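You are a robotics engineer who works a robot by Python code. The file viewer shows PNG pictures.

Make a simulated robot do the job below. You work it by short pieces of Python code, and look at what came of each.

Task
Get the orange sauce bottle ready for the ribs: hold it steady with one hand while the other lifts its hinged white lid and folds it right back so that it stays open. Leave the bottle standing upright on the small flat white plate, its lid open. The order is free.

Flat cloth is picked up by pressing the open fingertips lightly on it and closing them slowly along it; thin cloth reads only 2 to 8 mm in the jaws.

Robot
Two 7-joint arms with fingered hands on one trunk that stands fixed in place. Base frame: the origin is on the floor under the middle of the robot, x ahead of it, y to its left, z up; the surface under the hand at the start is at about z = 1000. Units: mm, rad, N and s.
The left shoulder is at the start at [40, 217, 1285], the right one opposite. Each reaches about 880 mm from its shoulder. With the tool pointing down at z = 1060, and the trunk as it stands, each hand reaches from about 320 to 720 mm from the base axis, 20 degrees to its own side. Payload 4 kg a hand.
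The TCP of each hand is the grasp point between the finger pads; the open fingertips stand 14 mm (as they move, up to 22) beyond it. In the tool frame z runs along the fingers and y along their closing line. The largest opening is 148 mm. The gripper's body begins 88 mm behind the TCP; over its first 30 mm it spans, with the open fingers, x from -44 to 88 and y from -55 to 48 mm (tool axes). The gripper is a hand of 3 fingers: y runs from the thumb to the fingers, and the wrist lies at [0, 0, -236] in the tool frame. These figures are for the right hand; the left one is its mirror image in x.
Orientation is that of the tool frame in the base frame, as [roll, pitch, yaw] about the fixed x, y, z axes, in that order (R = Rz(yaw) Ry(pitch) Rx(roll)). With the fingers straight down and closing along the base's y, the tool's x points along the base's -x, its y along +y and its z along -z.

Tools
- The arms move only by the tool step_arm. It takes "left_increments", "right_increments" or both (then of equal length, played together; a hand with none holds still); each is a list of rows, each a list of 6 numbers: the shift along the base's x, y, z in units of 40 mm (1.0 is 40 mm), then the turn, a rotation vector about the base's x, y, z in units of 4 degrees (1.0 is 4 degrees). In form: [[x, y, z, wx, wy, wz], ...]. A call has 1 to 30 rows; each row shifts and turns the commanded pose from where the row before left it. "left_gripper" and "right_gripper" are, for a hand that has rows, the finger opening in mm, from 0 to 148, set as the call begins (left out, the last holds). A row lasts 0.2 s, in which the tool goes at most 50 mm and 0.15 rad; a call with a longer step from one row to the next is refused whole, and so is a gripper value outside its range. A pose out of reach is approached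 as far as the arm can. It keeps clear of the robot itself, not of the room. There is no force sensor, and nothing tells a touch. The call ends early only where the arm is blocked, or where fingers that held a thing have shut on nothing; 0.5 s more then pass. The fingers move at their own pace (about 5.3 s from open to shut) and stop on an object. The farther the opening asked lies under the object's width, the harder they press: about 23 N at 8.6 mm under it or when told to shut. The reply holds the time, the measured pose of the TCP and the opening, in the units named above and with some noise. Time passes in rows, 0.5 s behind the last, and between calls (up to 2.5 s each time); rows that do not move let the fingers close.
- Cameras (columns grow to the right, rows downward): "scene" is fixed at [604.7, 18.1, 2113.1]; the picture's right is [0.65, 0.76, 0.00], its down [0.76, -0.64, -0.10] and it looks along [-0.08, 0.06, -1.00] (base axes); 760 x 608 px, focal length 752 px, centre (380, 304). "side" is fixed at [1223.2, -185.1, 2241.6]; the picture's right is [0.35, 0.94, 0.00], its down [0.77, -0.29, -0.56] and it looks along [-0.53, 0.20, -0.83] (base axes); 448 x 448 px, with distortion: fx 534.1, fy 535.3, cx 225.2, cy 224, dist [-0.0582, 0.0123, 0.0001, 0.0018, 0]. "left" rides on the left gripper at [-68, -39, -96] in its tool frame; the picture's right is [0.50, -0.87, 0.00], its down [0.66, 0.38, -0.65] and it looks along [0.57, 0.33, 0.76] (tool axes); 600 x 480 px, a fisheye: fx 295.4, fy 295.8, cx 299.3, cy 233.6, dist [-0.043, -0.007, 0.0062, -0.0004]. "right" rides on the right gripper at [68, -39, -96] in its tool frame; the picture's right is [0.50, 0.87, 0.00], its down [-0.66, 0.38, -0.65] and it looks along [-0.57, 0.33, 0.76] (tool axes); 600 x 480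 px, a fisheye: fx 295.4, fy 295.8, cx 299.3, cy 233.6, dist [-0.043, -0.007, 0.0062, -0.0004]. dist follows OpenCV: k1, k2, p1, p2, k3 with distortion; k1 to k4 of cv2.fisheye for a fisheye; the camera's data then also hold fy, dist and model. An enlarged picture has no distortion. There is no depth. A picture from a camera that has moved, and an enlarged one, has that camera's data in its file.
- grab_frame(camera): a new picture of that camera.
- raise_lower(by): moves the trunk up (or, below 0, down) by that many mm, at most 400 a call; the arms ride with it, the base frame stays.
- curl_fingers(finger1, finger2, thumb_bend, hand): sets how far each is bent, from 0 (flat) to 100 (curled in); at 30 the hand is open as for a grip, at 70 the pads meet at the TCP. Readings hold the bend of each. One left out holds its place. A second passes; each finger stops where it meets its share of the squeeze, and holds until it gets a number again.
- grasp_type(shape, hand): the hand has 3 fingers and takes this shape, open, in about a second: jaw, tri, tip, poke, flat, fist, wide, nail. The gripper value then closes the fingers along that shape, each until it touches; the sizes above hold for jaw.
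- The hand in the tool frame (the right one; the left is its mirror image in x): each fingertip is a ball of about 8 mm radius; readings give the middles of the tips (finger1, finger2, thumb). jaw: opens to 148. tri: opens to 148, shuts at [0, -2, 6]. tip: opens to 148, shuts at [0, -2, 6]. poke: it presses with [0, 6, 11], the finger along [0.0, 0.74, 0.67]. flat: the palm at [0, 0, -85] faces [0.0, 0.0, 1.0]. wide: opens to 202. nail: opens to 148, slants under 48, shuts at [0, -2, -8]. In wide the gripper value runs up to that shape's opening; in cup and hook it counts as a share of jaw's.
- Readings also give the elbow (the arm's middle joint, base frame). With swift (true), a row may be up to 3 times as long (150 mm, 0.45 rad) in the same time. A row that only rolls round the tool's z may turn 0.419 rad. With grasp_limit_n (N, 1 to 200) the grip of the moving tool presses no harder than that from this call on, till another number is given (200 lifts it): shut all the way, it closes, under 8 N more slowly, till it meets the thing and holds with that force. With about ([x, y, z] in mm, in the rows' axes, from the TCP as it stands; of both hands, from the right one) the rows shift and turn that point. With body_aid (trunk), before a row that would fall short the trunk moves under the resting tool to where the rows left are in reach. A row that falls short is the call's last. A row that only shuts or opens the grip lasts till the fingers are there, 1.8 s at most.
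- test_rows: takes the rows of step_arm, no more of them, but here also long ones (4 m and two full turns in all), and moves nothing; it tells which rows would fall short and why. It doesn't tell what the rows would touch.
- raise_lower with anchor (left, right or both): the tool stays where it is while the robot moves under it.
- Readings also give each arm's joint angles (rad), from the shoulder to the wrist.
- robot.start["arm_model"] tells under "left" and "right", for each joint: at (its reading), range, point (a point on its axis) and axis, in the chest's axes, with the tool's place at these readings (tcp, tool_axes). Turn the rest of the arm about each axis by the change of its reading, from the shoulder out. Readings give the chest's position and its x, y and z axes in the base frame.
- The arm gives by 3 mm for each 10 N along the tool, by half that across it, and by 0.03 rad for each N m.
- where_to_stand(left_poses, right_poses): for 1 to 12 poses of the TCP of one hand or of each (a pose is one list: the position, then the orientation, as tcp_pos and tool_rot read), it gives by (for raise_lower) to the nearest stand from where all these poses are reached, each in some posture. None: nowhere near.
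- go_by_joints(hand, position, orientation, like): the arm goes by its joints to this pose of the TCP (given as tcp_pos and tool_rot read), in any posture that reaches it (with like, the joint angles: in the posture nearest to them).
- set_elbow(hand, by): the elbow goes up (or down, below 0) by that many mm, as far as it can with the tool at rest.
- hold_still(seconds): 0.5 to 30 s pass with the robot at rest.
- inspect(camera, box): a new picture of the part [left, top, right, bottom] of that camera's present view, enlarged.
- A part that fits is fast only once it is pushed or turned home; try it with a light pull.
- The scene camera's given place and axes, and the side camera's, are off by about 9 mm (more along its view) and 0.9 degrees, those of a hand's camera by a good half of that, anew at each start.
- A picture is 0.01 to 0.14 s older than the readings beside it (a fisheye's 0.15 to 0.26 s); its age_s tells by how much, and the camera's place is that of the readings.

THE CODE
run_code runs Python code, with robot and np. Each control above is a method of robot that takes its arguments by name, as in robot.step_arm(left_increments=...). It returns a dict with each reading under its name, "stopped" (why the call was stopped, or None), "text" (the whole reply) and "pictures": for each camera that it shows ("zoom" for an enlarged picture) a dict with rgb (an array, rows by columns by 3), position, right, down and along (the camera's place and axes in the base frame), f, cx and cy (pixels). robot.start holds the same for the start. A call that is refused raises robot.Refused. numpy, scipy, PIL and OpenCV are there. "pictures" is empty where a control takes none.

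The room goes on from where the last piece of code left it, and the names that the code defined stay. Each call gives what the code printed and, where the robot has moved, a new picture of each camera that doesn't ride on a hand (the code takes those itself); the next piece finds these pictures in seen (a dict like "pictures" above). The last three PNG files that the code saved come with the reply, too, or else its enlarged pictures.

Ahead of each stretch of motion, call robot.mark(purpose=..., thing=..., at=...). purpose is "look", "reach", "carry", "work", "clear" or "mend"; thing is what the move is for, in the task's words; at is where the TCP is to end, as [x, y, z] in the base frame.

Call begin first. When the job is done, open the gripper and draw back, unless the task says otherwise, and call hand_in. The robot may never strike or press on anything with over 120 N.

Request:
begin()

```text
The code runs in /workdir/runs/start0.
t: 0.0
left_tcp_pos: [378.6, 246.6, 1385.2]
left_tool_rot: [-3.139, -0.002, -3.141]
left_opening: 148.1
left_shape: jaw
left_bend: [30.0, 30.0, 30.0]
left_fingertips: [[-71.3, 40.2, 6.5], [71.6, 40.8, 6.1], [-0.4, -81.6, 6.3]]
left_joint angles: [2.475, 0.764, -1.742, 1.691, -1.848, 2.513, -1.557]
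left_elbow: [218.5, 448.2, 1506.4]
right_tcp_pos: [426.8, -150.7, 1400.0]
right_tool_rot: [3.141, -0.002, 3.141]
right_opening: 148.0
right_shape: jaw
right_bend: [30.0, 30.0, 30.0]
right_fingertips: [[70.8, 41.0, 6.0], [-71.0, 40.7, 6.8], [-0.3, -81.8, 5.4]]
right_joint angles: [2.389, 0.487, -1.691, 1.454, -1.819, 2.454, 1.667]
right_elbow: [273.0, -361.6, 1529.4]
trunk travel left (down, up): [-454.0, 52.0]
chest position: [4.4, 0.5, 1282.4]
chest axes: [[1.0, 0.0, -0.0039], [0.0, 1.0, -0.0005], [0.0039, 0.0005, 1.0]]
at 0 s; pictures: scene, side
```

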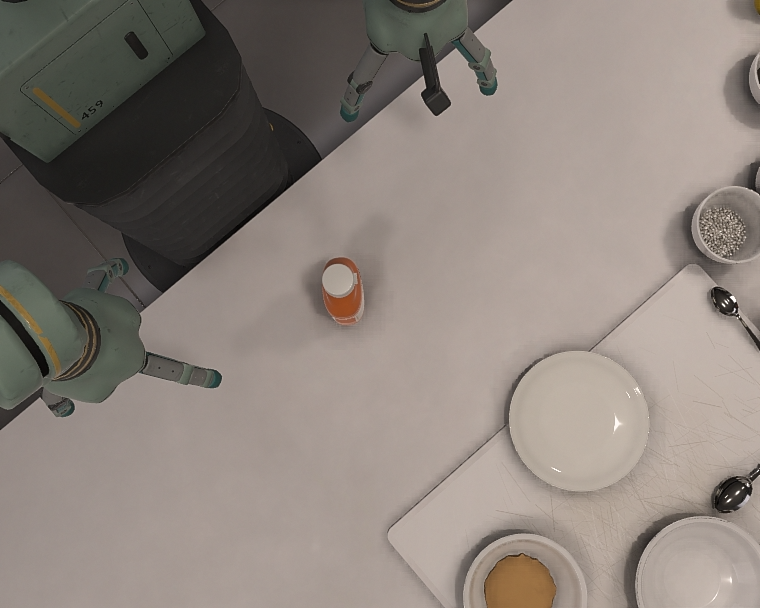

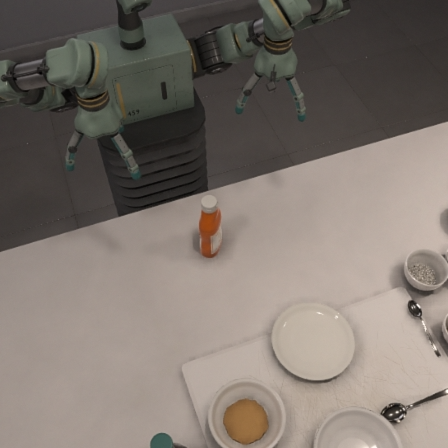

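```python
from PIL import Image
import cv2
print(robot.start.keys())
print(robot.start['arm_model'])
def save(p,name):
    Image.fromarray(p['rgb']).save(name)
z1=robot.inspect(camera='scene',box=[290,240,400,340])['pictures']['zoom']
z2=robot.inspect(camera='side',box=[170,185,250,265])['pictures']['zoom']
save(z1,'z1.png');save(z2,'z2.png')
for z in (z1,z2): print({k:v for k,v in z.items() if k!='rgb'}, z['rgb'].shape)
```

```text
dict_keys(['stopped', 'text', 't', 'left_tcp_pos', 'left_tool_rot', 'left_opening', 'left_shape', 'left_bend', 'left_fingertips', 'left_joint angles', 'left_elbow', 'right_tcp_pos', 'right_tool_rot', 'right_opening', 'right_shape', 'right_bend', 'right_fingertips', 'right_joint angles', 'right_elbow', 'trunk travel left (down, up)', 'chest position', 'chest axes', 'pictures', 'arm_model'])
{'left': {'at': [2.47435, 0.76393, -1.74219, 1.69053, -1.84883, 2.51362, -1.55771], 'range': [[-1.15192, 2.96706], [-0.40143, 2.56563], [-2.56563, 2.56563], [0.03491, 2.51327], [-2.86234, 2.86234], [-2.86234, 2.86234], [-3.00197, 3.00197]], 'point': [[35.0, 145.8, 1.0], [35.0, 215.9, 1.1], [83.8, 291.7, 63.4], [214.1, 447.1, 222.0], [273.5, 395.0, 272.6], [367.4, 246.0, 340.7], [367.8, 245.9, 285.7]], 'axis': [[0.0, -1.0, -0.0005], [-0.788, -0.0003, 0.6157], [-0.4446, -0.6915, -0.5693], [0.7038, 0.1235, -0.6996], [-0.497, 0.7892, -0.3607], [0.0068, 0.8663, 0.4995], [-0.0068, 0.0009, 1.0]], 'slides': [False, False, False, False, False, False, False], 'tcp': [369.0, 245.8, 105.0], 'tool_axes': [[-1.0, -0.0014, -0.0068], [-0.0014, 1.0, -0.0009], [0.0068, -0.0009, -1.0]]}, 'right': {'at': [2.38936, 0.48764, -1.69157, 1.45438, -1.81881, 2.45341, 1.66661], 'range': [[-1.15192, 2.96706], [-0.40143, 2.56563], [-2.56563, 2.56563], [0.03491, 2.51327], [-2.86234, 2.86234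], [-2.86234, 2.86234], [-3.00197, 3.00197]], 'point': [[35.0, -147.0, 0.9], [35.0, -217.2, 0.9], [100.9, -268.5, 71.8], [266.8, -362.1, 245.0], [325.3, -306.5, 293.0], [414.4, -152.3, 355.8], [414.8, -152.3, 300.8]], 'axis': [[0.0, -1.0, -0.0005], [0.7328, 0.0003, -0.6805], [0.6011, -0.4688, 0.6472], [-0.689, 0.1061, 0.7169], [0.4719, 0.8165, 0.3326], [-0.0793, 0.8622, -0.5004], [0.0069, 0.0004, -1.0]], 'slides': [False, False, False, False, False, False, False], 'tcp': [416.0, -152.2, 120.1], 'tool_axes': [[-1.0, 0.0002, -0.0069], [0.0002, 1.0, 0.0004], [0.0069, 0.0004, -1.0]]}}
{'position': array([ 604.7,   18.1, 2113.1]), 'right': array([0.6456, 0.7636, 0.    ]), 'down': array([ 0.7599, -0.6425, -0.0991]), 'along': array([-0.0757,  0.064 , -0.9951]), 'f': 4573.9, 'cx': 592.8, 'cy': 389.1, 'age_s': 0.113} (608, 760, 3)
{'position': array([1223.2, -185.1, 2241.6]), 'right': array([0.3509, 0.9364, 0.    ]), 'down': array([ 0.7738, -0.2899, -0.5632]), 'along': array([-0.5274,  0.1976, -0.8263]), 'f': 2988.1, 'cx': 309.3, 'cy': 218.4, 'age_s': 0.057} (448, 448, 3)
at 0 s; pictures: z1.png, z2.png
```

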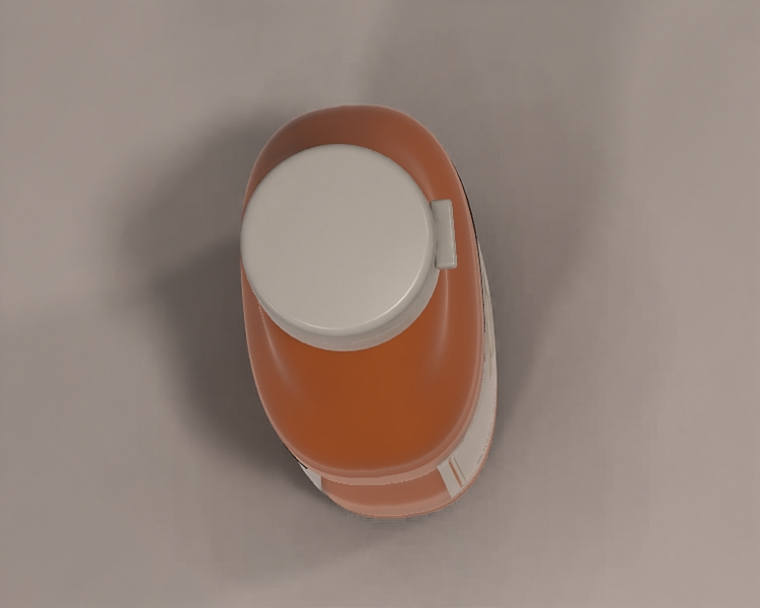

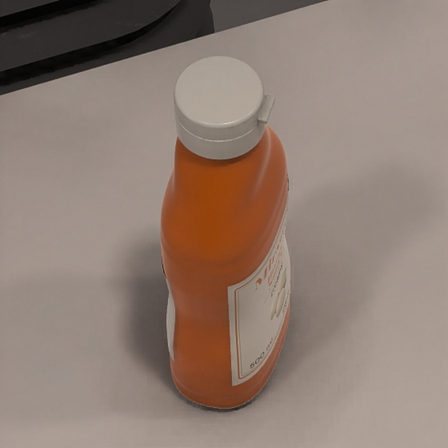

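```python
def ray(p,u,v):
    d=np.array(p['along'])+np.array(p['right'])*(u-p['cx'])/p['f']+np.array(p['down'])*(v-p['cy'])/p.get('fy',p['f'])
    return np.array(p['position'],float),d/np.linalg.norm(d)
def tri(*rs):
    A=np.zeros((3,3));b=np.zeros(3)
    for o,d in rs:
        M=np.eye(3)-np.outer(d,d);A+=M;b+=M@o
    x=np.linalg.solve(A,b)
    return x,[np.linalg.norm((np.eye(3)-np.outer(d,d))@(x-o)) for o,d in rs]
def onz(r,z):
    o,d=r;return o+d*(z-o[2])/d[2]
print(tri(ray(z1,338,238),ray(z2,219,90)))
print(tri(ray(z1,445,233),ray(z2,267,108)))
z3=robot.inspect(camera='side',box=[195,190,225,220])['pictures']['zoom']
save(z3,'z3.png')
l=robot.grab_frame(camera='left')['pictures']['left']; r=robot.grab_frame(camera='right')['pictures']['right']
save(l,'l.png');save(r,'r.png')
for z in (l,r): print({k:v for k,v in z.items() if k!='rgb'}, z['rgb'].shape)
```

```text
(array([ 476.95539992,   55.15616914, 1192.64632711]), [np.float64(2.686707726670232), np.float64(2.6867077266702544)])
(array([ 489.53127507,   72.78941494, 1187.03137174]), [np.float64(2.6268523662864633), np.float64(2.6268523662864123)])
{'position': array([ 448.2,  207.1, 1480.5]), 'right': array([-4.983e-01, -8.670e-01, -3.000e-04]), 'down': array([-0.6557,  0.3767,  0.6543]), 'along': array([-0.5672,  0.3263, -0.7562]), 'f': 295.4, 'cx': 299.3, 'cy': 233.6, 'fy': 295.8, 'dist': array([-0.043 , -0.007 ,  0.0062, -0.0004]), 'model': 'fisheye', 'age_s': 0.242} (480, 600, 3)
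{'position': array([ 359.5, -190.1, 1495.7]), 'right': array([-4.999e-01,  8.660e-01,  8.000e-04]), 'down': array([0.6557, 0.3779, 0.6537]), 'along': array([ 0.5659,  0.3273, -0.7568]), 'f': 295.4, 'cx': 299.3, 'cy': 233.6, 'fy': 295.8, 'dist': array([-0.043 , -0.007 ,  0.0062, -0.0004]), 'model': 'fisheye', 'age_s': 0.157} (480, 600, 3)
at 0 s; pictures: z3.png, l.png, r.png
```

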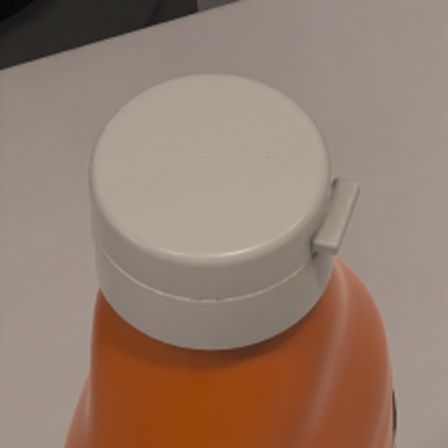

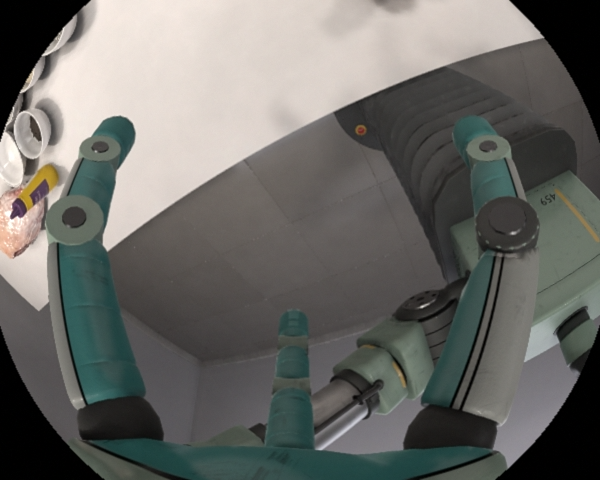

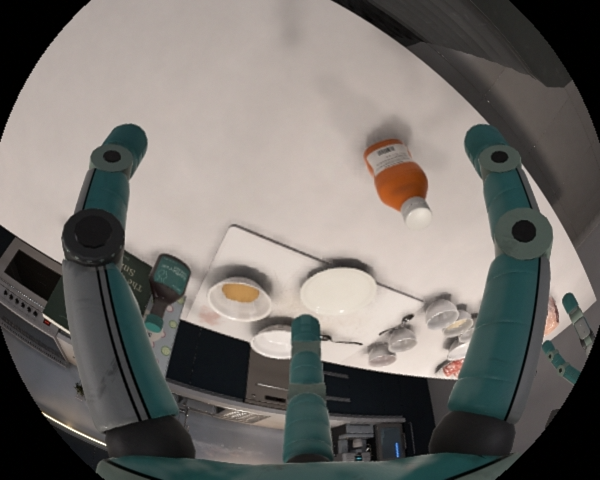

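```python
z4=robot.inspect(camera='right',box=[335,125,465,235])['pictures']['zoom']
z5=robot.inspect(camera='right',box=[390,188,442,232])['pictures']['zoom']
z6=robot.inspect(camera='right',box=[285,250,395,335])['pictures']['zoom']
save(z4,'z4.png');save(z5,'z5.png');save(z6,'z6.png')
for z in (z4,z5,z6): print({k:v for k,v in z.items() if k!='rgb'}, z['rgb'].shape)
```

```text
{'position': array([ 359.5, -190.1, 1495.7]), 'right': array([-4.999e-01,  8.660e-01,  8.000e-04]), 'down': array([0.6557, 0.3779, 0.6537]), 'along': array([ 0.5659,  0.3273, -0.7568]), 'f': 1067.6, 'cx': -129.9, 'cy': 535.7, 'age_s': 0.157} (600, 600, 3)
{'position': array([ 359.5, -190.1, 1495.7]), 'right': array([-4.999e-01,  8.660e-01,  8.000e-04]), 'down': array([0.6557, 0.3779, 0.6537]), 'along': array([ 0.5659,  0.3273, -0.7568]), 'f': 2238.3, 'cx': -657.1, 'cy': 497.9, 'age_s': 0.157} (600, 600, 3)
{'position': array([ 359.5, -190.1, 1495.7]), 'right': array([-4.999e-01,  8.660e-01,  8.000e-04]), 'down': array([0.6557, 0.3779, 0.6537]), 'along': array([ 0.5659,  0.3273, -0.7568]), 'f': 1480.3, 'cx': 75.1, 'cy': -19.0, 'age_s': 0.157} (600, 600, 3)
at 0 s; pictures: z4.png, z5.png, z6.png
```

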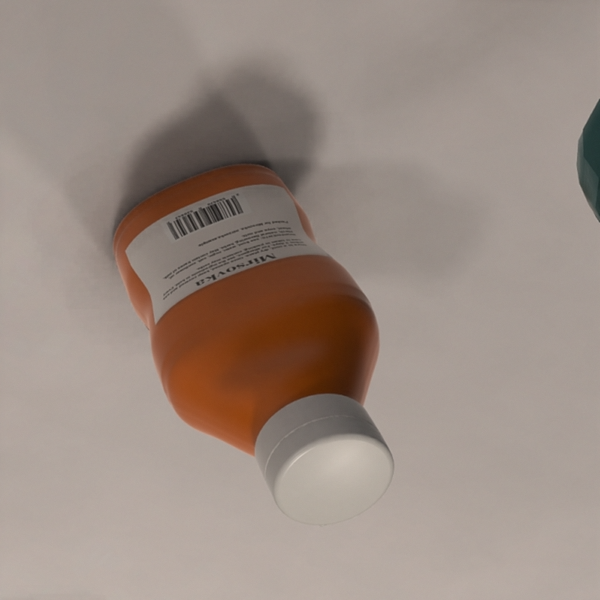

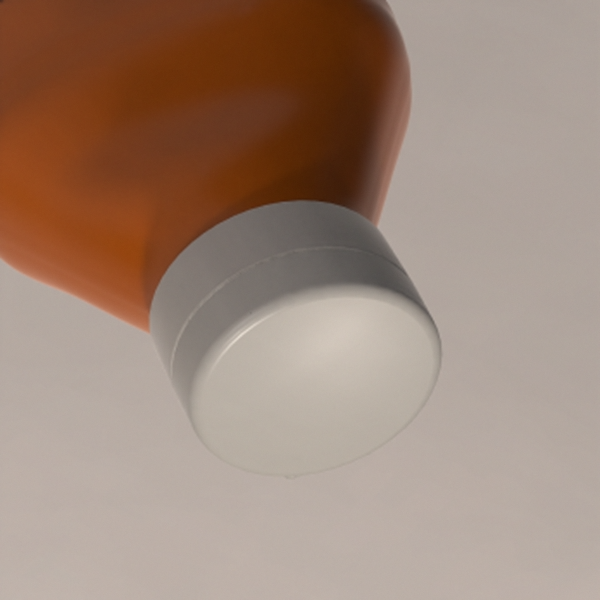

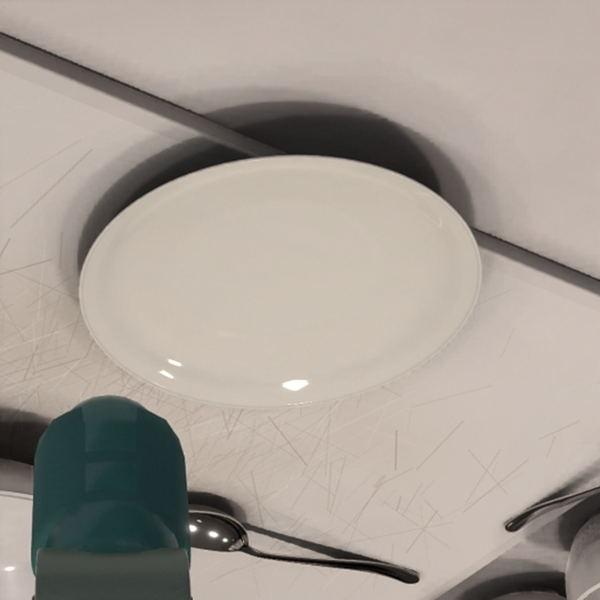

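```python
from scipy.spatial.transform import Rotation as Rot
np.set_printoptions(precision=2,suppress=True)
def proj(p,X):
    d=np.array(X,float)-np.array(p['position'])
    zz=d@np.array(p['along'])
    return np.stack([p['cx']+p['f']*(d@np.array(p['right']))/zz,p['cy']+p.get('fy',p['f'])*(d@np.array(p['down']))/zz],-1)
def pose(s,h): return np.array(s[h+'_tcp_pos'],float),Rot.from_euler('xyz',s[h+'_tool_rot']).as_matrix()
def tips(s,h):
    p,R=pose(s,h);return p+np.array(s[h+'_fingertips'])@R.T
print(tri(ray(z1,338,238),ray(z3,211,170),ray(z5,315,381)))
print(tri(ray(z1,338,238),ray(z5,315,381)),tri(ray(z3,211,170),ray(z5,315,381)))
S=robot.start
cal={}
tiles=[]
for cam in ('scene','side'):
    p=S['pictures'][cam]
    row=[]
    for h in ('left','right'):
        for i,X in enumerate(tips(S,h)):
            u,v=proj(p,X)
            w=20 if cam=='scene' else 12
            H,W=p['rgb'].shape[:2]
            if not(w<u<W-w and w<v<H-w): 
                row.append(np.zeros((240,240,3),np.uint8));continue
            z=robot.inspect(camera=cam,box=[int(u-w),int(v-w),int(u+w),int(v+w)])['pictures']['zoom']
            uv=proj(z,X); rad=8*z['f']/((X-z['position'])@z['along'])
            im=z['rgb'].copy()
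            cv2.circle(im,tuple(int(a) for a in uv),int(rad),(255,0,0),2)
            cal[cam,h,i]=(z,X)
            hh,ww=im.shape[:2];o=(ww-hh)//2
            row.append(cv2.resize(im[:,o:o+hh],(240,240)))
    tiles.append(np.hstack(row))
Image.fromarray(np.vstack(tiles)).save('cal.png')
p1=robot.inspect(camera='scene',box=[490,335,670,505])['pictures']['zoom']
p2=robot.inspect(camera='side',box=[260,290,365,395])['pictures']['zoom']
save(p1,'p1.png');save(p2,'p2.png')
```

```text
(array([ 478.5 ,   56.81, 1201.13]), [np.float64(0.7023589521964649), np.float64(6.953391360627676), np.float64(6.727263497639356)])
(array([ 477.12,   58.74, 1205.73]), [np.float64(2.9008794044359125), np.float64(2.900879404435877)]) (array([ 478.25,   56.33, 1201.44]), [np.float64(6.827245028929867), np.float64(6.8272450289297275)])
at 0 s; pictures: cal.png, p1.png, p2.png
```

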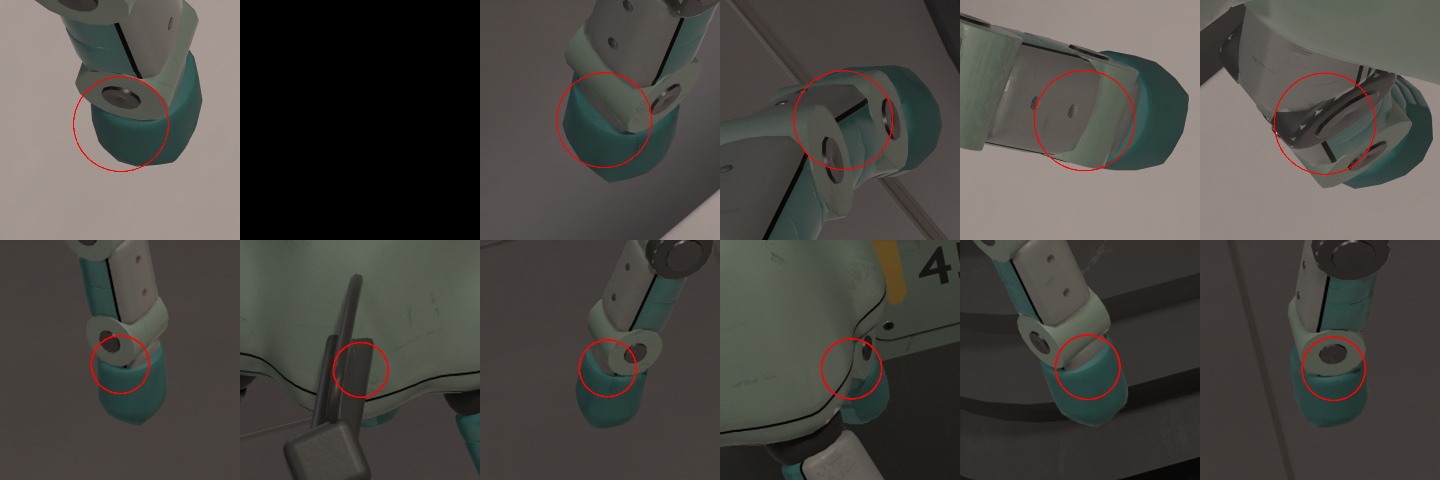

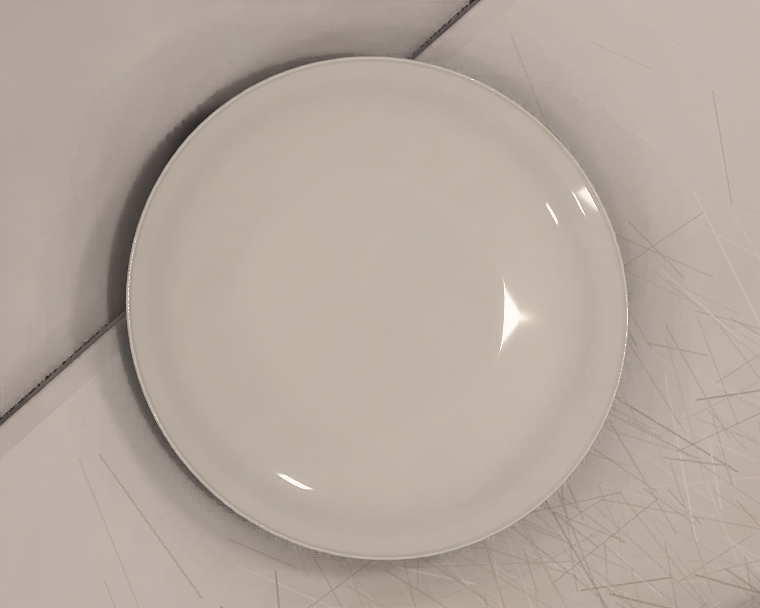

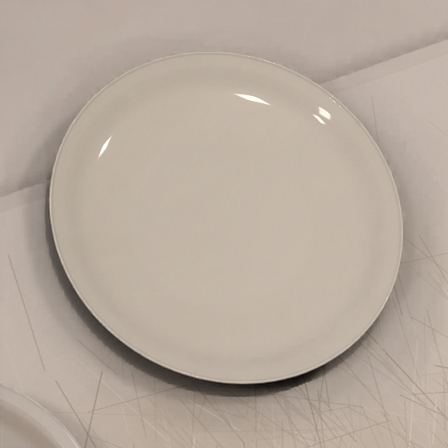

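```python
def projf(p,X):
    d=np.array(X,float)-p['position'];c=np.array([d@p['right'],d@p['down'],d@p['along']])
    r=np.hypot(c[0],c[1]);th=np.arctan2(r,c[2]);k=p['dist']
    td=th*(1+k[0]*th**2+k[1]*th**4+k[2]*th**6+k[3]*th**8)
    return np.array([p['cx']+p['f']*td*c[0]/r,p['cy']+p['fy']*td*c[1]/r])
tiles=[]
for cam,p in (('left',l),('right',r)):
    row=[]
    for i,X in enumerate(tips(S,cam)):
        u,v=projf(p,X);w=40
        z=robot.inspect(camera=cam,box=[int(u-w),int(v-w),int(u+w),int(v+w)])['pictures']['zoom']
        im=z['rgb'].copy()
        d=X-z['position'];d/=np.linalg.norm(d);a=np.cross(d,[0,0,1]);a/=np.linalg.norm(a);b=np.cross(d,a)
        pts=proj(z,[X+8*(a*np.cos(t)+b*np.sin(t)) for t in np.linspace(0,6.28,40)])
        cv2.polylines(im,[pts.astype(np.int32)],True,(255,0,0),2)
        cal[cam,cam,i]=(z,X);print(cam,i,proj(z,X),im.shape)
        row.append(cv2.resize(im,(400,400)))
    tiles.append(np.hstack(row))
Image.fromarray(np.vstack(tiles)).save('cal.png')
b1=robot.inspect(camera='scene',box=[370,500,450,570])['pictures']['zoom']
b2=robot.inspect(camera='side',box=[160,340,210,390])['pictures']['zoom']
b3=robot.inspect(camera='right',box=[205,205,265,255])['pictures']['zoom']
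im=np.zeros((608,760+448+600,3),np.uint8);im[:,:760]=b1['rgb'];im[:448,760:1208]=b2['rgb'];im[:600,1208:]=b3['rgb']
Image.fromarray(im).save('b.png')
```

```text
left 0 [361.67 343.77] (600, 600, 3)
left 1 [303.39 288.42] (600, 600, 3)
left 2 [243.89 345.02] (600, 600, 3)
right 0 [245.07 342.46] (600, 600, 3)
right 1 [303.3  285.06] (600, 600, 3)
right 2 [358.29 345.31] (600, 600, 3)
at 0 s; pictures: cal.png, b.png
```

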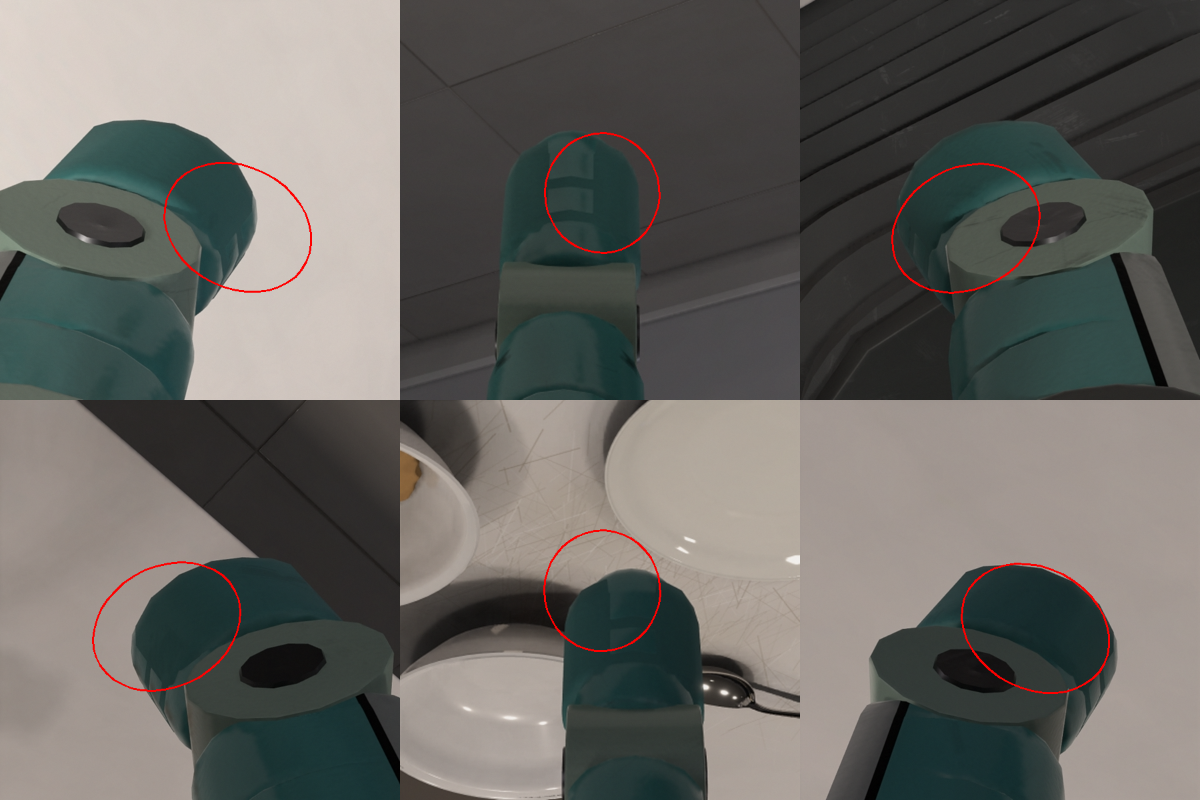

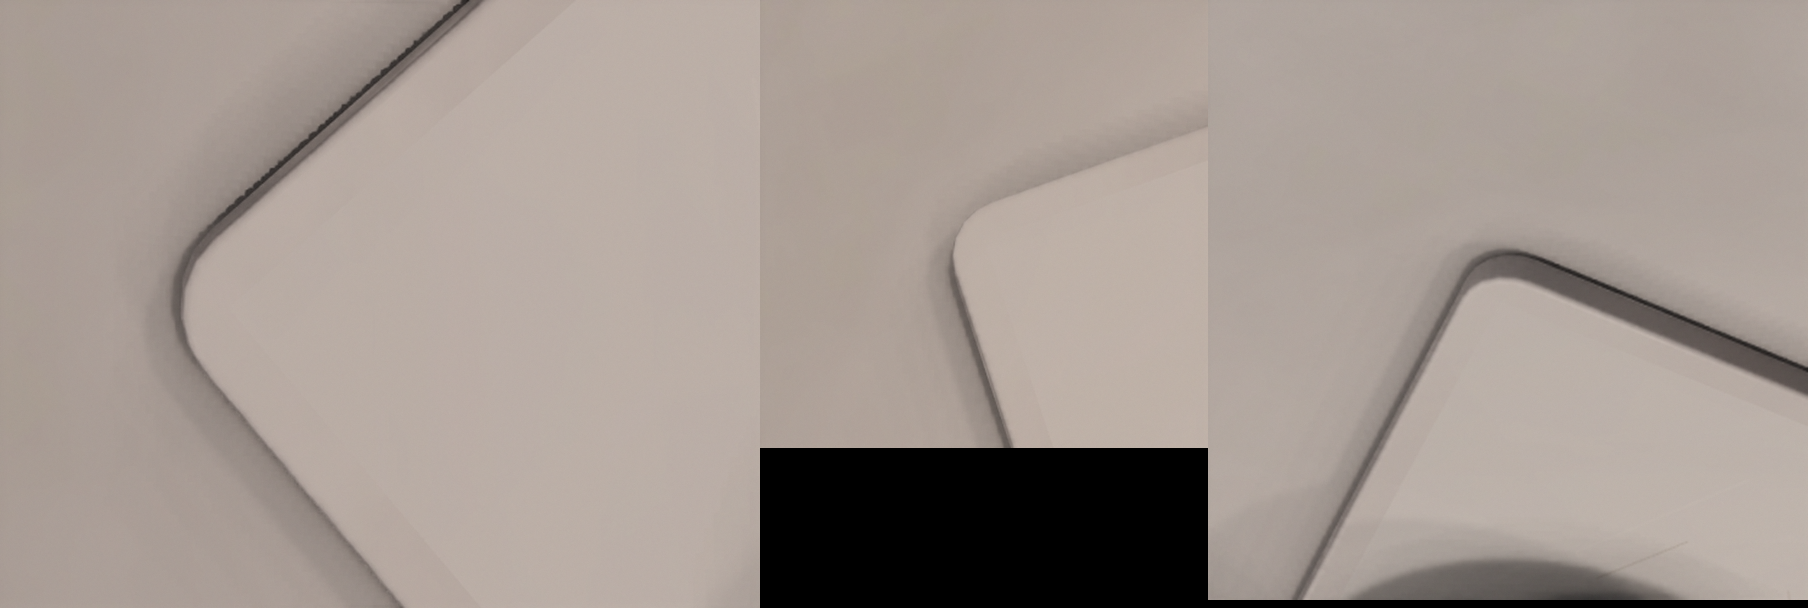

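```python
from scipy.optimize import least_squares
def corr(p,e):
    B=np.stack([p['right'],p['down'],p['along']],1)
    q=dict(p);q['position']=np.array(p['position'])+B@e[:3]
    B2=B@Rot.from_rotvec(np.radians(e[3:])).as_matrix()
    q['right'],q['down'],q['along']=B2.T
    return q
known=[] # cam,pic,uv,X,sigma mm
for k,uv in {('left',0):(147,112),('left',2):(140,126),('right',0):(170,118),('right',1):(175,112),('right',2):(180,130)}.items():
    z,X=cal[('scene',)+k];known.append(('scene',z,(76+uv[0]*608/240,uv[1]*608/240),X,1.5))
for k,uv in {('left',0):(133,154),('left',2):(131,157),('right',1):(136,153),('right',2):(127,154)}.items():
    z,X=cal[('side',)+k];known.append(('side',z,(uv[0]*448/240,uv[1]*448/240),X,1.5))
for k,uv in {('left',0):(180,185),('left',1):(172,192),('left',2):(175,186),('right',0):(208,223),('right',1):(232,230),('right',2):(242,229)}.items():
    z,X=cal[(k[0],)+k];known.append((k[0],z,(uv[0]*1.5,uv[1]*1.5),X,1.0))
obs=[('scene',z1,(338,238),'cap',.7),('side',z3,(211,170),'cap',.7),('right',z5,(315,381),'cap',1),
     ('scene',b1,(146.9,298.3),'corner',.7),('side',b2,(181.5,222.6),'corner',1),('right',b3,(277.6,260.3),'corner',1)]
rim=[('scene',p1,uv) for uv in [(127,300),(628,315),(370,57),(385,560)]]+[('side',p2,uv) for uv in [(50,200),(404,232),(207,52),(243,384)]]+[('right',z6,uv) for uv in [(79,292),(482,268),(297,155),(265,408)]]
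cams=['scene','side','left','right']
def BA():
    global E,P,plate
    names=sorted({o[3] for o in obs})
    def unpack(x): return {c:x[6*i:6*i+6] for i,c in enumerate(cams)},x[24:28],{n:x[28+3*i:31+3*i] for i,n in enumerate(names)}
    def res(x):
        E,pl,P=unpack(x);r=[]
        for c in cams:
            s=np.array([5,5,8,.55,.55,.55])*(1 if c in('scene','side') else .6);r+=list(E[c]/s)
        for c,p,uv,X,s in known:
            o,d=ray(corr(p,E[c]),*uv);r+=list(np.cross(d,X-o)/s)
        for c,p,uv,n,s in obs:
            o,d=ray(corr(p,E[c]),*uv);r+=list(np.cross(d,P[n]-o)/s)
        for c,p,uv in rim:
            X=onz(ray(corr(p,E[c]),*uv),pl[2]);r.append((np.linalg.norm(X[:2]-pl[:2])-pl[3])/.8)
        return np.array(r)
    x0=np.r_[np.zeros(24),830,200,1025,100,np.concatenate([tri(*[ray(o[1],*o[2]) for o in obs if o[3]==n])[0] for n in names])]
    s=least_squares(res,x0);E,plate,P=unpack(s.x)
    sd=np.sqrt(np.diag(np.linalg.inv(s.jac.T@s.jac)))
    print('cost',s.cost,E,plate,P,sd[24:],sep='\n')
BA()
cap=P['cap']
c1=corr(z1,E['scene']);c3=corr(z3,E['side']);c2=corr(z2,E['side']);c4=corr(z4,E['right']);c5=corr(z5,E['right'])
ta=tri(ray(c1,451,199),ray(c3,359,183));tb=tri(ray(c1,457,266),ray(c3,337,248));print(ta,tb)
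for uv in [(241,240),(434,238),(338,144),(451,199),(457,266)]: print(uv,onz(ray(c1,*uv),cap[2]-(2 if uv[0]<440 else 6))-cap)
for uv in [(350,104),(378,476),(241,280),(482,290)]: print(uv,onz(ray(c1,*uv),cap[2]-75)-cap)
```

```text
cost
13.571561467813112
{'scene': array([-1.72,  4.74, -2.53,  0.25, -0.32,  0.47]), 'side': array([-0.28, -1.24,  5.65,  0.33, -0.03, -0.2 ]), 'left': array([ 3.05,  2.64,  6.67,  0.02,  0.12, -0.06]), 'right': array([-2.11, -1.13,  4.4 ,  0.41, -0.47,  0.  ])}
[ 828.28  187.83 1033.33   99.16]
{'cap': array([ 475.5 ,   52.04, 1204.71]), 'corner': array([ 769.38, -128.84, 1012.26])}
[1.58 1.64 2.8  0.39 0.93 0.87 1.74 1.6  1.31 2.87]
(array([ 483.43,   74.73, 1200.5 ]), [np.float64(0.1239880208588543), np.float64(0.12398802085891103)]) (array([ 494.63,   66.83, 1200.62]), [np.float64(0.16572448372850782), np.float64(0.16572448372847223)])
(241, 240) [-13.04 -15.04  -2.  ]
(434, 238) [12.   14.69 -2.  ]
(338, 144) [-15.2   12.42  -2.  ]
(451, 199) [ 7.65 22.7  -6.  ]
(457, 266) [18.85 14.75 -6.  ]
(350, 104) [-31.98  24.18 -75.  ]
(378, 476) [ 34.03 -23.92 -75.  ]
(241, 280) [-17.94 -18.82 -75.  ]
(482, 290) [ 17.87  19.46 -75.  ]
at 0 s; pictures: none, as the robot has not moved
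```

```python
ang=np.radians(54.7);T=np.array([np.cos(ang),np.sin(ang),0]);W=np.array([T[1],-T[0],0]);Z=np.array([0,0,1.])
def ring(z,a,b,n=2.6,c=None):
    c=cap if c is None else c
    t=np.linspace(0,2*np.pi,80);f=lambda s:np.sign(s)*abs(s)**(2/n)
    return np.array([c[0],c[1],z])+np.outer(a*f(np.cos(t)),W)+np.outer(b*f(np.sin(t)),T)
def draw(p,curves,sc=1):
    im=cv2.resize(p['rgb'],None,fx=sc,fy=sc,interpolation=cv2.INTER_CUBIC)
    cols=[(0,255,0),(0,128,255),(255,0,255),(255,255,0),(0,255,255),(255,0,0)]
    for i,c in enumerate(curves): cv2.polylines(im,[(proj(p,c)*sc*16).astype(np.int32)],False,cols[i%6],1,cv2.LINE_AA,4)
    return im
cv=[ring(1000,36,22),ring(1025,41,25),ring(1070,36,23),ring(1125,41,25),ring(1150,34,23),ring(1185,19.7,19.7,2),ring(1196,19.7,19.7,2),ring(1203,19.7,19.7,2)]
Image.fromarray(np.hstack([draw(c2,cv,900/448),draw(c4,cv,1.5)])).save('m.png')
```

```text
at 0 s; pictures: m.png
```

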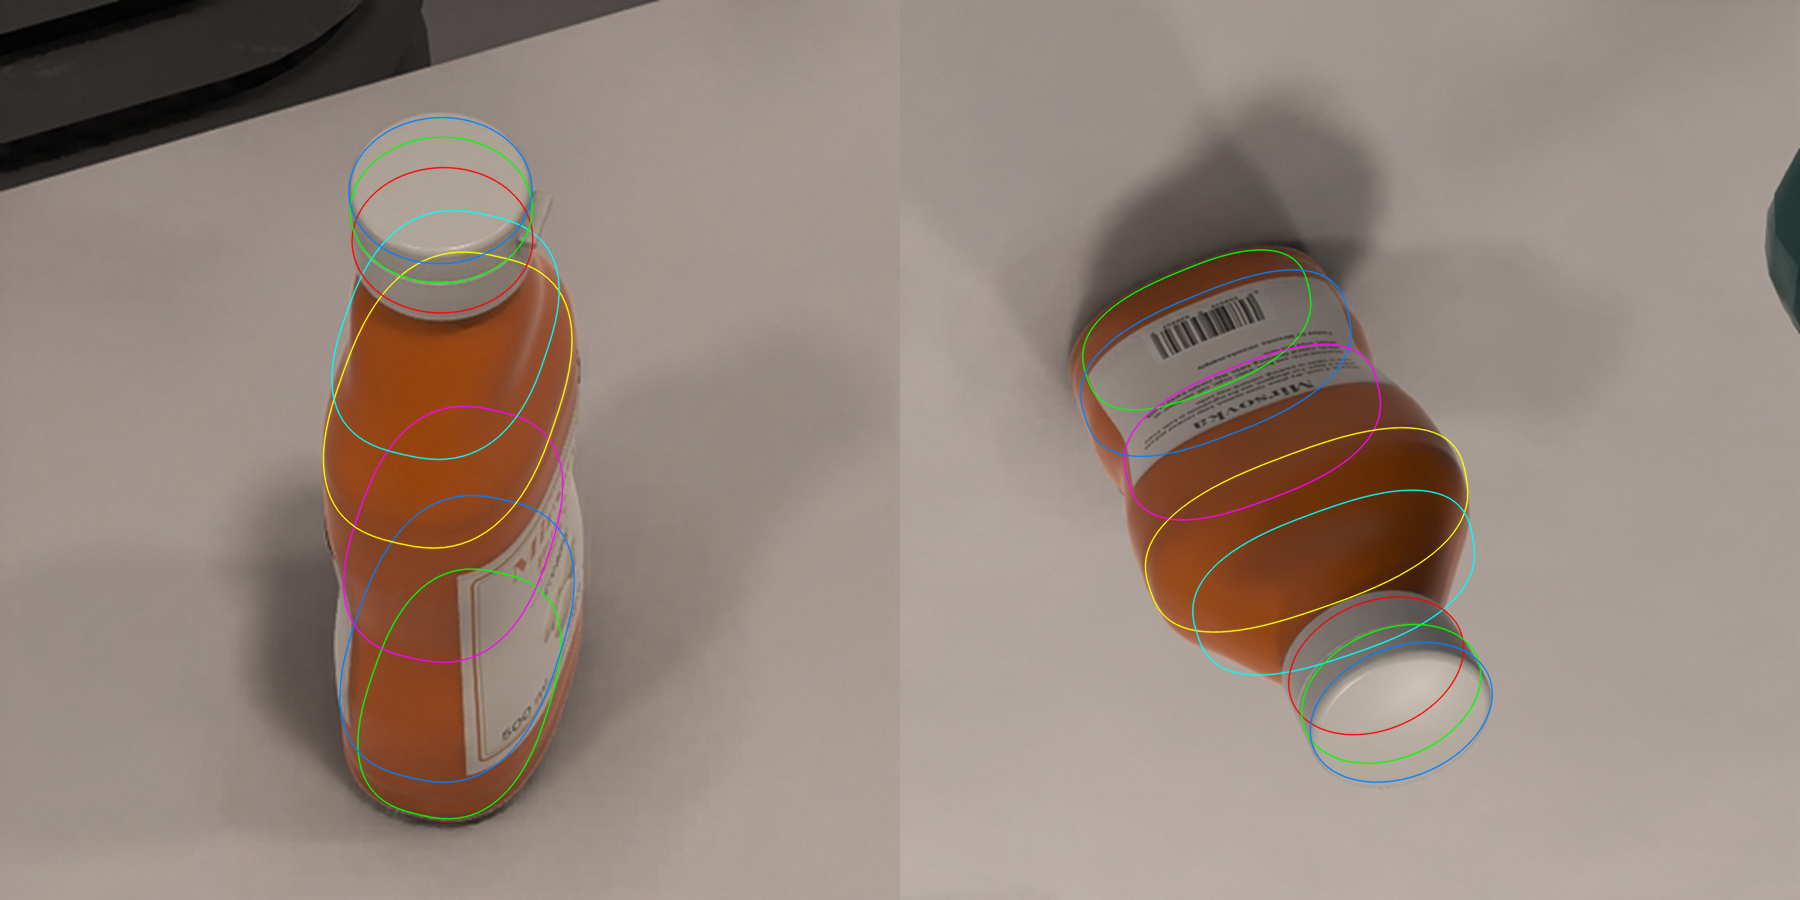

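```python
from scipy.spatial.transform import Slerp
from scipy.interpolate import CubicSpline
def RL(pitch,yaw=0):
    p=np.radians(pitch);z=W*np.cos(p)-Z*np.sin(p);y=T
    return Rot.from_euler('z',yaw,degrees=True).as_matrix()@np.stack([np.cross(y,z),y,z],1)
def RR(a,yaw=0):
    a=np.radians(a);z=-Z*np.cos(a)-T*np.sin(a);y=-T*np.cos(a)+Z*np.sin(a)
    return Rot.from_euler('z',yaw,degrees=True).as_matrix()@np.stack([np.cross(y,z),y,z],1)
def rows(ps):
    return [[float(v) for v in np.r_[(b[0]-a[0])/40,np.degrees(Rot.from_matrix(b[1]@a[1].T).as_rotvec())/4]] for a,b in zip(ps[:-1],ps[1:])]
def path(a,b,n,ctrl=None,ease=True):
    s=np.linspace(0,1,n+1)
    if ease: s=0.6*(3*s**2-2*s**3)+0.4*s
    Rs=Slerp([0,1],Rot.from_matrix([a[1],b[1]]))(np.clip(s,0,1)).as_matrix()
    c=(a[0]+b[0])/2 if ctrl is None else np.array(ctrl,float)
    return [((1-t)**2*a[0]+2*t*(1-t)*c+t*t*b[0],R) for t,R in zip(s,Rs)]
ax=np.array([cap[0],cap[1],0])
L0=pose(S,'left');R0=pose(S,'right')
for pitch in (5,12,20):
    G=(ax+12*T-8*W+1082*Z,RL(pitch));PG=(G[0]-75*W+4*T+25*Z,G[1])
    PL=(np.array([820,200,1102.]),RL(pitch,35))
    print(pitch,robot.test_rows(left_increments=rows(path(L0,PG,14)+path(PG,G,3)[1:]+path(G,PL,10,ctrl=[650,120,1200])[1:]))['text'])
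for a in (0,12,20):
    H=(cap+45*T+10*Z,RR(a));K=(cap+28*T-10*Z,RR(a));K2=(cap-20*T+40*Z,RR(a));K3=(cap-55*T+5*Z,RR(a))
    print(a,robot.test_rows(right_increments=rows(path(R0,H,24)+[K,K2,K3]))['text'])
```

```text
5 left hand would fall short: row 7, 8, 9, 10, 11, 12, 13, 14 (row 7: joint 4 at its end (1 is at the shoulder); short by 12.0 mm and 0.07 rad; another posture of the arm reaches the last pose; with body_aid the robot looks for a place from which the rows are in reach)
left fingertips at the last pose, as now bent (base frame): [[831.0, 241.0, 1173.0], [819.0, 241.0, 1032.0], [825.0, 118.0, 1102.0]]
12 left hand would fall short: row 8, 9, 10, 11, 12, 13, 14 (row 8: joint 4 at its end (1 is at the shoulder); short by 28.0 mm and 0.14 rad; another posture of the arm reaches the last pose; with body_aid the robot looks for a place from which the rows are in reach)
left fingertips at the last pose, as now bent (base frame): [[840.0, 241.0, 1171.0], [811.0, 241.0, 1032.0], [825.0, 118.0, 1102.0]]
20 left hand would fall short: row 8, 9, 10, 11, 12, 13, 14 (row 8: joint 4 at its end (1 is at the shoulder); short by 18.0 mm and 0.087 rad; another posture of the arm reaches the last pose; with body_aid the robot looks for a place from which the rows are in reach)
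left fingertips at the last pose, as now bent (base frame): [[849.0, 241.0, 1168.0], [801.0, 241.0, 1034.0], [824.0, 118.0, 1101.0]]
0 every row is in reach
right fingertips at the last pose, as now bent (base frame): [[477.0, -68.0, 1205.0], [361.0, 14.0, 1205.0], [490.0, 73.0, 1205.0]]
12 every row is in reach
right fingertips at the last pose, as now bent (base frame): [[476.0, -68.0, 1213.0], [360.0, 14.0, 1214.0], [488.0, 71.0, 1188.0]]
20 right hand would fall short: row 22, 24 (row 22: the arm would meet the robot's body; short by 5.0 mm and 0.035 rad; another posture of the arm reaches the last pose; with body_aid the robot looks for a place from which the rows are in reach)
right fingertips at the last pose, as now bent (base frame): [[477.0, -68.0, 1219.0], [361.0, 14.0, 1219.0], [486.0, 68.0, 1177.0]]
at 0 s; pictures: scene, side
```

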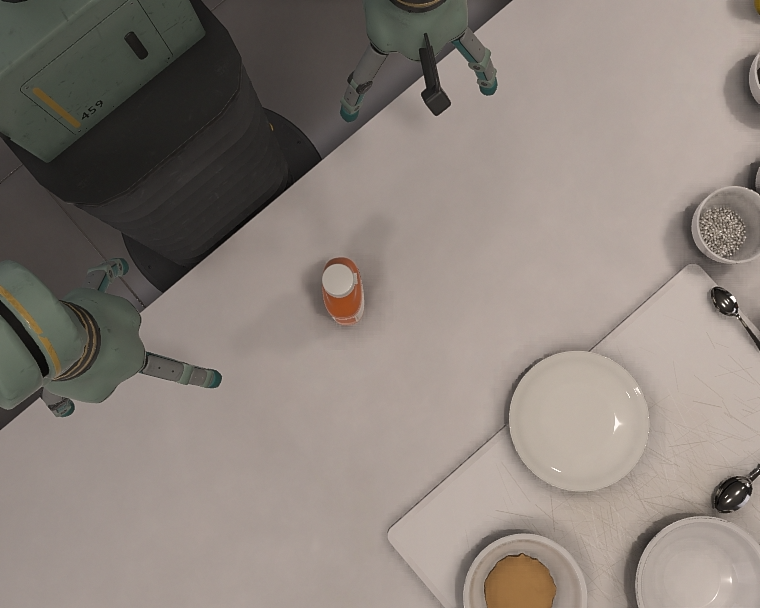

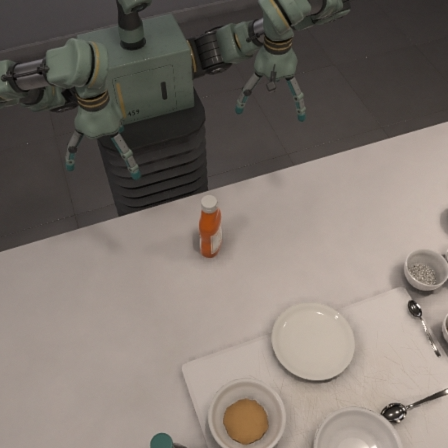

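```python
pitch=10
G=(ax+12*T-8*W+1082*Z,RL(pitch));PG=(G[0]-62*W+4*T+20*Z,G[1])
for ctrl in ([420,240,1190],[400,200,1150],[460,260,1200],[380,190,1130]):
    ps=path(L0,PG,16,ctrl=ctrl)
    print(ctrl,[int(np.linalg.norm(p-236*R[:,2]-[40,217,1285])) for p,R in ps])
    print(robot.test_rows(left_increments=rows(ps+path(PG,G,3)[1:]+path(G,(np.array([820,200,1102.]),RL(pitch,35)),10,ctrl=[650,120,1200])[1:]))['text'])
AM=S['arm_model']
def FK(h,q,s=S):
    m=AM[h];R=np.eye(3);t=np.zeros(3);pts=[]
    for i in range(7):
        p=np.array(m['point'][i]);a=np.array(m['axis'][i]);pts.append(R@p+t)
        Ri=Rot.from_rotvec(a/np.linalg.norm(a)*(q[i]-m['at'][i])).as_matrix()
        t=t+R@(p-Ri@p);R=R@Ri
    C=np.array(s['chest axes']).T;c=np.array(s['chest position'])
    return c+C@(R@np.array(m['tcp'])+t),C@R@np.array(m['tool_axes']).T,np.array(pts)@C.T+c
def IK(h,tg,q0,s=S):
    rg=np.array(AM[h]['range'])
    def f(q):
        p,R,_=FK(h,q,s);return np.r_[p-tg[0],200*Rot.from_matrix(R@tg[1].T).as_rotvec(),3*(q-q0)]
    return least_squares(f,np.clip(q0,rg[:,0]+1e-4,rg[:,1]-1e-4),bounds=rg.T).x
q=np.array(S['left_joint angles'])
for tg in path(L0,PG,16,ctrl=[420,240,1190])+[G]:
    q=IK('left',tg,q);print(q,FK('left',q)[2][3],FK('left',q)[2][5])
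q=np.array(S['right_joint angles'])
for tg in path(R0,(cap+45*T+10*Z,RR(10)),10):
    q=IK('right',tg,q);print(q,FK('right',q)[2][3],FK('right',q)[2][5])
```

```text
[420, 240, 1190] [478, 464, 445, 420, 392, 360, 327, 295, 264, 239, 220, 211, 210, 215, 225, 235, 244]
left hand would fall short: row 8, 9, 10, 11, 12, 13, 14, 15, 16 (row 8: joint 4 at its end (1 is at the shoulder); short by 4.0 mm and 0.017 rad; another posture of the arm reaches the last pose; with body_aid the robot looks for a place from which the rows are in reach)
left fingertips at the last pose, as now bent (base frame): [[838.0, 241.0, 1172.0], [814.0, 241.0, 1032.0], [825.0, 118.0, 1102.0]]
[400, 200, 1150] [478, 461, 438, 410, 378, 343, 308, 274, 244, 220, 206, 201, 204, 213, 224, 235, 244]
left hand would fall short: row 8, 9, 10, 11, 12, 13, 14, 15, 16 (row 8: joint 4 at its end (1 is at the shoulder); short by 23.0 mm and 0.105 rad; another posture of the arm reaches the last pose; with body_aid the robot looks for a place from which the rows are in reach)
left fingertips at the last pose, as now bent (base frame): [[838.0, 241.0, 1172.0], [814.0, 241.0, 1032.0], [825.0, 118.0, 1102.0]]
[460, 260, 1200] [478, 466, 450, 429, 404, 376, 346, 315, 286, 261, 240, 228, 222, 224, 230, 237, 244]
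left hand would fall short: row 9, 10, 11, 12, 13, 14, 15, 16 (row 9: joint 4 at its end (1 is at the shoulder); short by 9.0 mm and 0.035 rad; another posture of the arm reaches the last pose; with body_aid the robot looks for a place from which the rows are in reach)
left fingertips at the last pose, as now bent (base frame): [[838.0, 241.0, 1172.0], [814.0, 241.0, 1032.0], [825.0, 118.0, 1102.0]]
[380, 190, 1130] [478, 460, 434, 403, 369, 332, 295, 260, 230, 208, 196, 194, 200, 211, 223, 235, 244]
left hand would fall short: row 7, 8, 9, 10, 11, 12, 13, 14, 15, 16 (row 7: joint 4 at its end (1 is at the shoulder); short by 8.0 mm and 0.035 rad; another posture of the arm reaches the last pose; with body_aid the robot looks for a place from which the rows are in reach)
left fingertips at the last pose, as now bent (base frame): [[838.0, 241.0, 1172.0], [814.0, 241.0, 1032.0], [826.0, 118.0, 1102.0]]
[ 2.47  0.76 -1.75  1.67 -1.85  2.51 -1.57] [ 221.52  445.8  1503.57] [ 379.07  247.2  1620.9 ]
[ 2.43  0.79 -1.7   1.74 -1.85  2.45 -1.5 ] [ 223.78  455.7  1490.79] [ 371.61  249.92 1608.41]
[ 2.38  0.84 -1.63  1.82 -1.84  2.36 -1.42] [ 225.54  468.02 1473.97] [ 361.26  253.53 1590.62]
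[ 2.31  0.89 -1.57  1.93 -1.85  2.25 -1.32] [ 225.9   481.52 1454.32] [ 348.53  257.7  1567.89]
[ 2.24  0.95 -1.51  2.04 -1.86  2.13 -1.23] [ 224.3   495.27 1432.85] [ 334.04  262.06 1540.57]
[ 2.17  1.   -1.46  2.17 -1.89  1.99 -1.14] [ 220.58  508.52 1410.43] [ 318.51  266.23 1509.09]
[ 2.09  1.06 -1.43  2.29 -1.94  1.85 -1.05] [ 215.07  520.61 1387.81] [ 302.73  269.79 1474.04]
[ 2.    1.11 -1.42  2.41 -2.03  1.7  -0.95] [ 208.71  530.89 1365.53] [ 287.52  272.37 1436.16]
[ 1.9   1.15 -1.42  2.51 -2.16  1.56 -0.86] [ 203.42  538.56 1343.67] [ 275.98  274.27 1397.7 ]
[ 1.77  1.18 -1.41  2.51 -2.23  1.41 -0.88] [ 200.37  543.6  1320.22] [ 286.09  282.13 1368.37]
[ 1.59  1.22 -1.37  2.51 -2.32  1.24 -0.89] [ 193.95  548.62 1292.5 ] [ 293.32  290.65 1332.61]
[ 1.36  1.24 -1.3   2.51 -2.46  1.04 -0.87] [ 183.94  552.5  1261.06] [ 295.77  298.06 1289.12]
[ 1.08  1.24 -1.19  2.51 -2.7   0.86 -0.8 ] [ 173.45  552.33 1223.84] [ 291.61  299.71 1239.85]
[ 0.57  1.11 -0.77  2.51 -2.86  0.85 -0.94] [ 154.3   535.03 1143.14] [ 281.76  291.64 1193.65]
[ 0.23  0.86 -0.44  2.51 -2.86  0.91 -1.28] [ 121.38  486.05 1048.85] [ 270.34  277.01 1159.07]
[ 0.1   0.68 -0.32  2.51 -2.86  0.93 -1.51] [ 96.   439.1  997.61] [ 260.95  262.33 1137.53]
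[ 0.04  0.57 -0.28  2.51 -2.86  0.94 -1.65] [ 80.14 407.34 972.97] [ 254.64  251.42 1125.53]
[ 0.06  0.05 -0.07  2.4  -2.86  1.32 -2.29] [ 91.09 232.09 920.64] [ 289.83  208.51 1115.53]
[ 2.38  0.48 -1.7   1.43 -1.82  2.45  1.65] [ 274.75 -357.78 1526.22] [ 427.29 -150.85 1635.7 ]
[ 2.35  0.45 -1.69  1.43 -1.8   2.42  1.55] [ 284.34 -349.47 1521.37] [ 434.54 -137.93 1625.15]
[ 2.31  0.41 -1.68  1.42 -1.78  2.38  1.4 ] [ 298.11 -335.18 1514.25] [ 445.56 -117.64 1609.18]
[ 2.26  0.35 -1.68  1.39 -1.76  2.33  1.18] [ 313.93 -314.41 1505.54] [ 459.24  -90.82 1589.05]
[ 2.21  0.28 -1.68  1.35 -1.74  2.29  0.92] [ 329.61 -287.2  1495.71] [ 474.11  -58.63 1566.08]
[ 2.17  0.18 -1.71  1.29 -1.73  2.25  0.62] [ 343.05 -254.53 1484.97] [ 488.53  -22.79 1541.64]
[ 2.13  0.09 -1.74  1.2  -1.73  2.23  0.3 ] [ 352.77 -218.39 1473.32] [ 501.09   14.32 1517.15]
[ 2.1  -0.02 -1.78  1.1  -1.73  2.21 -0.02] [ 358.13 -181.61 1460.77] [ 510.96   49.94 1494.03]
[ 2.07 -0.11 -1.82  1.   -1.73  2.2  -0.31] [ 359.49 -147.35 1447.76] [ 517.99   81.31 1473.7 ]
[ 2.04 -0.19 -1.85  0.9  -1.73  2.19 -0.55] [ 358.09 -118.8  1435.5 ] [ 522.53  106.04 1457.53]
[ 2.02 -0.25 -1.88  0.82 -1.74  2.19 -0.72] [ 355.78  -99.14 1426.13] [ 525.06  122.2  1446.83]
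at 0 s; pictures: scene, side
```

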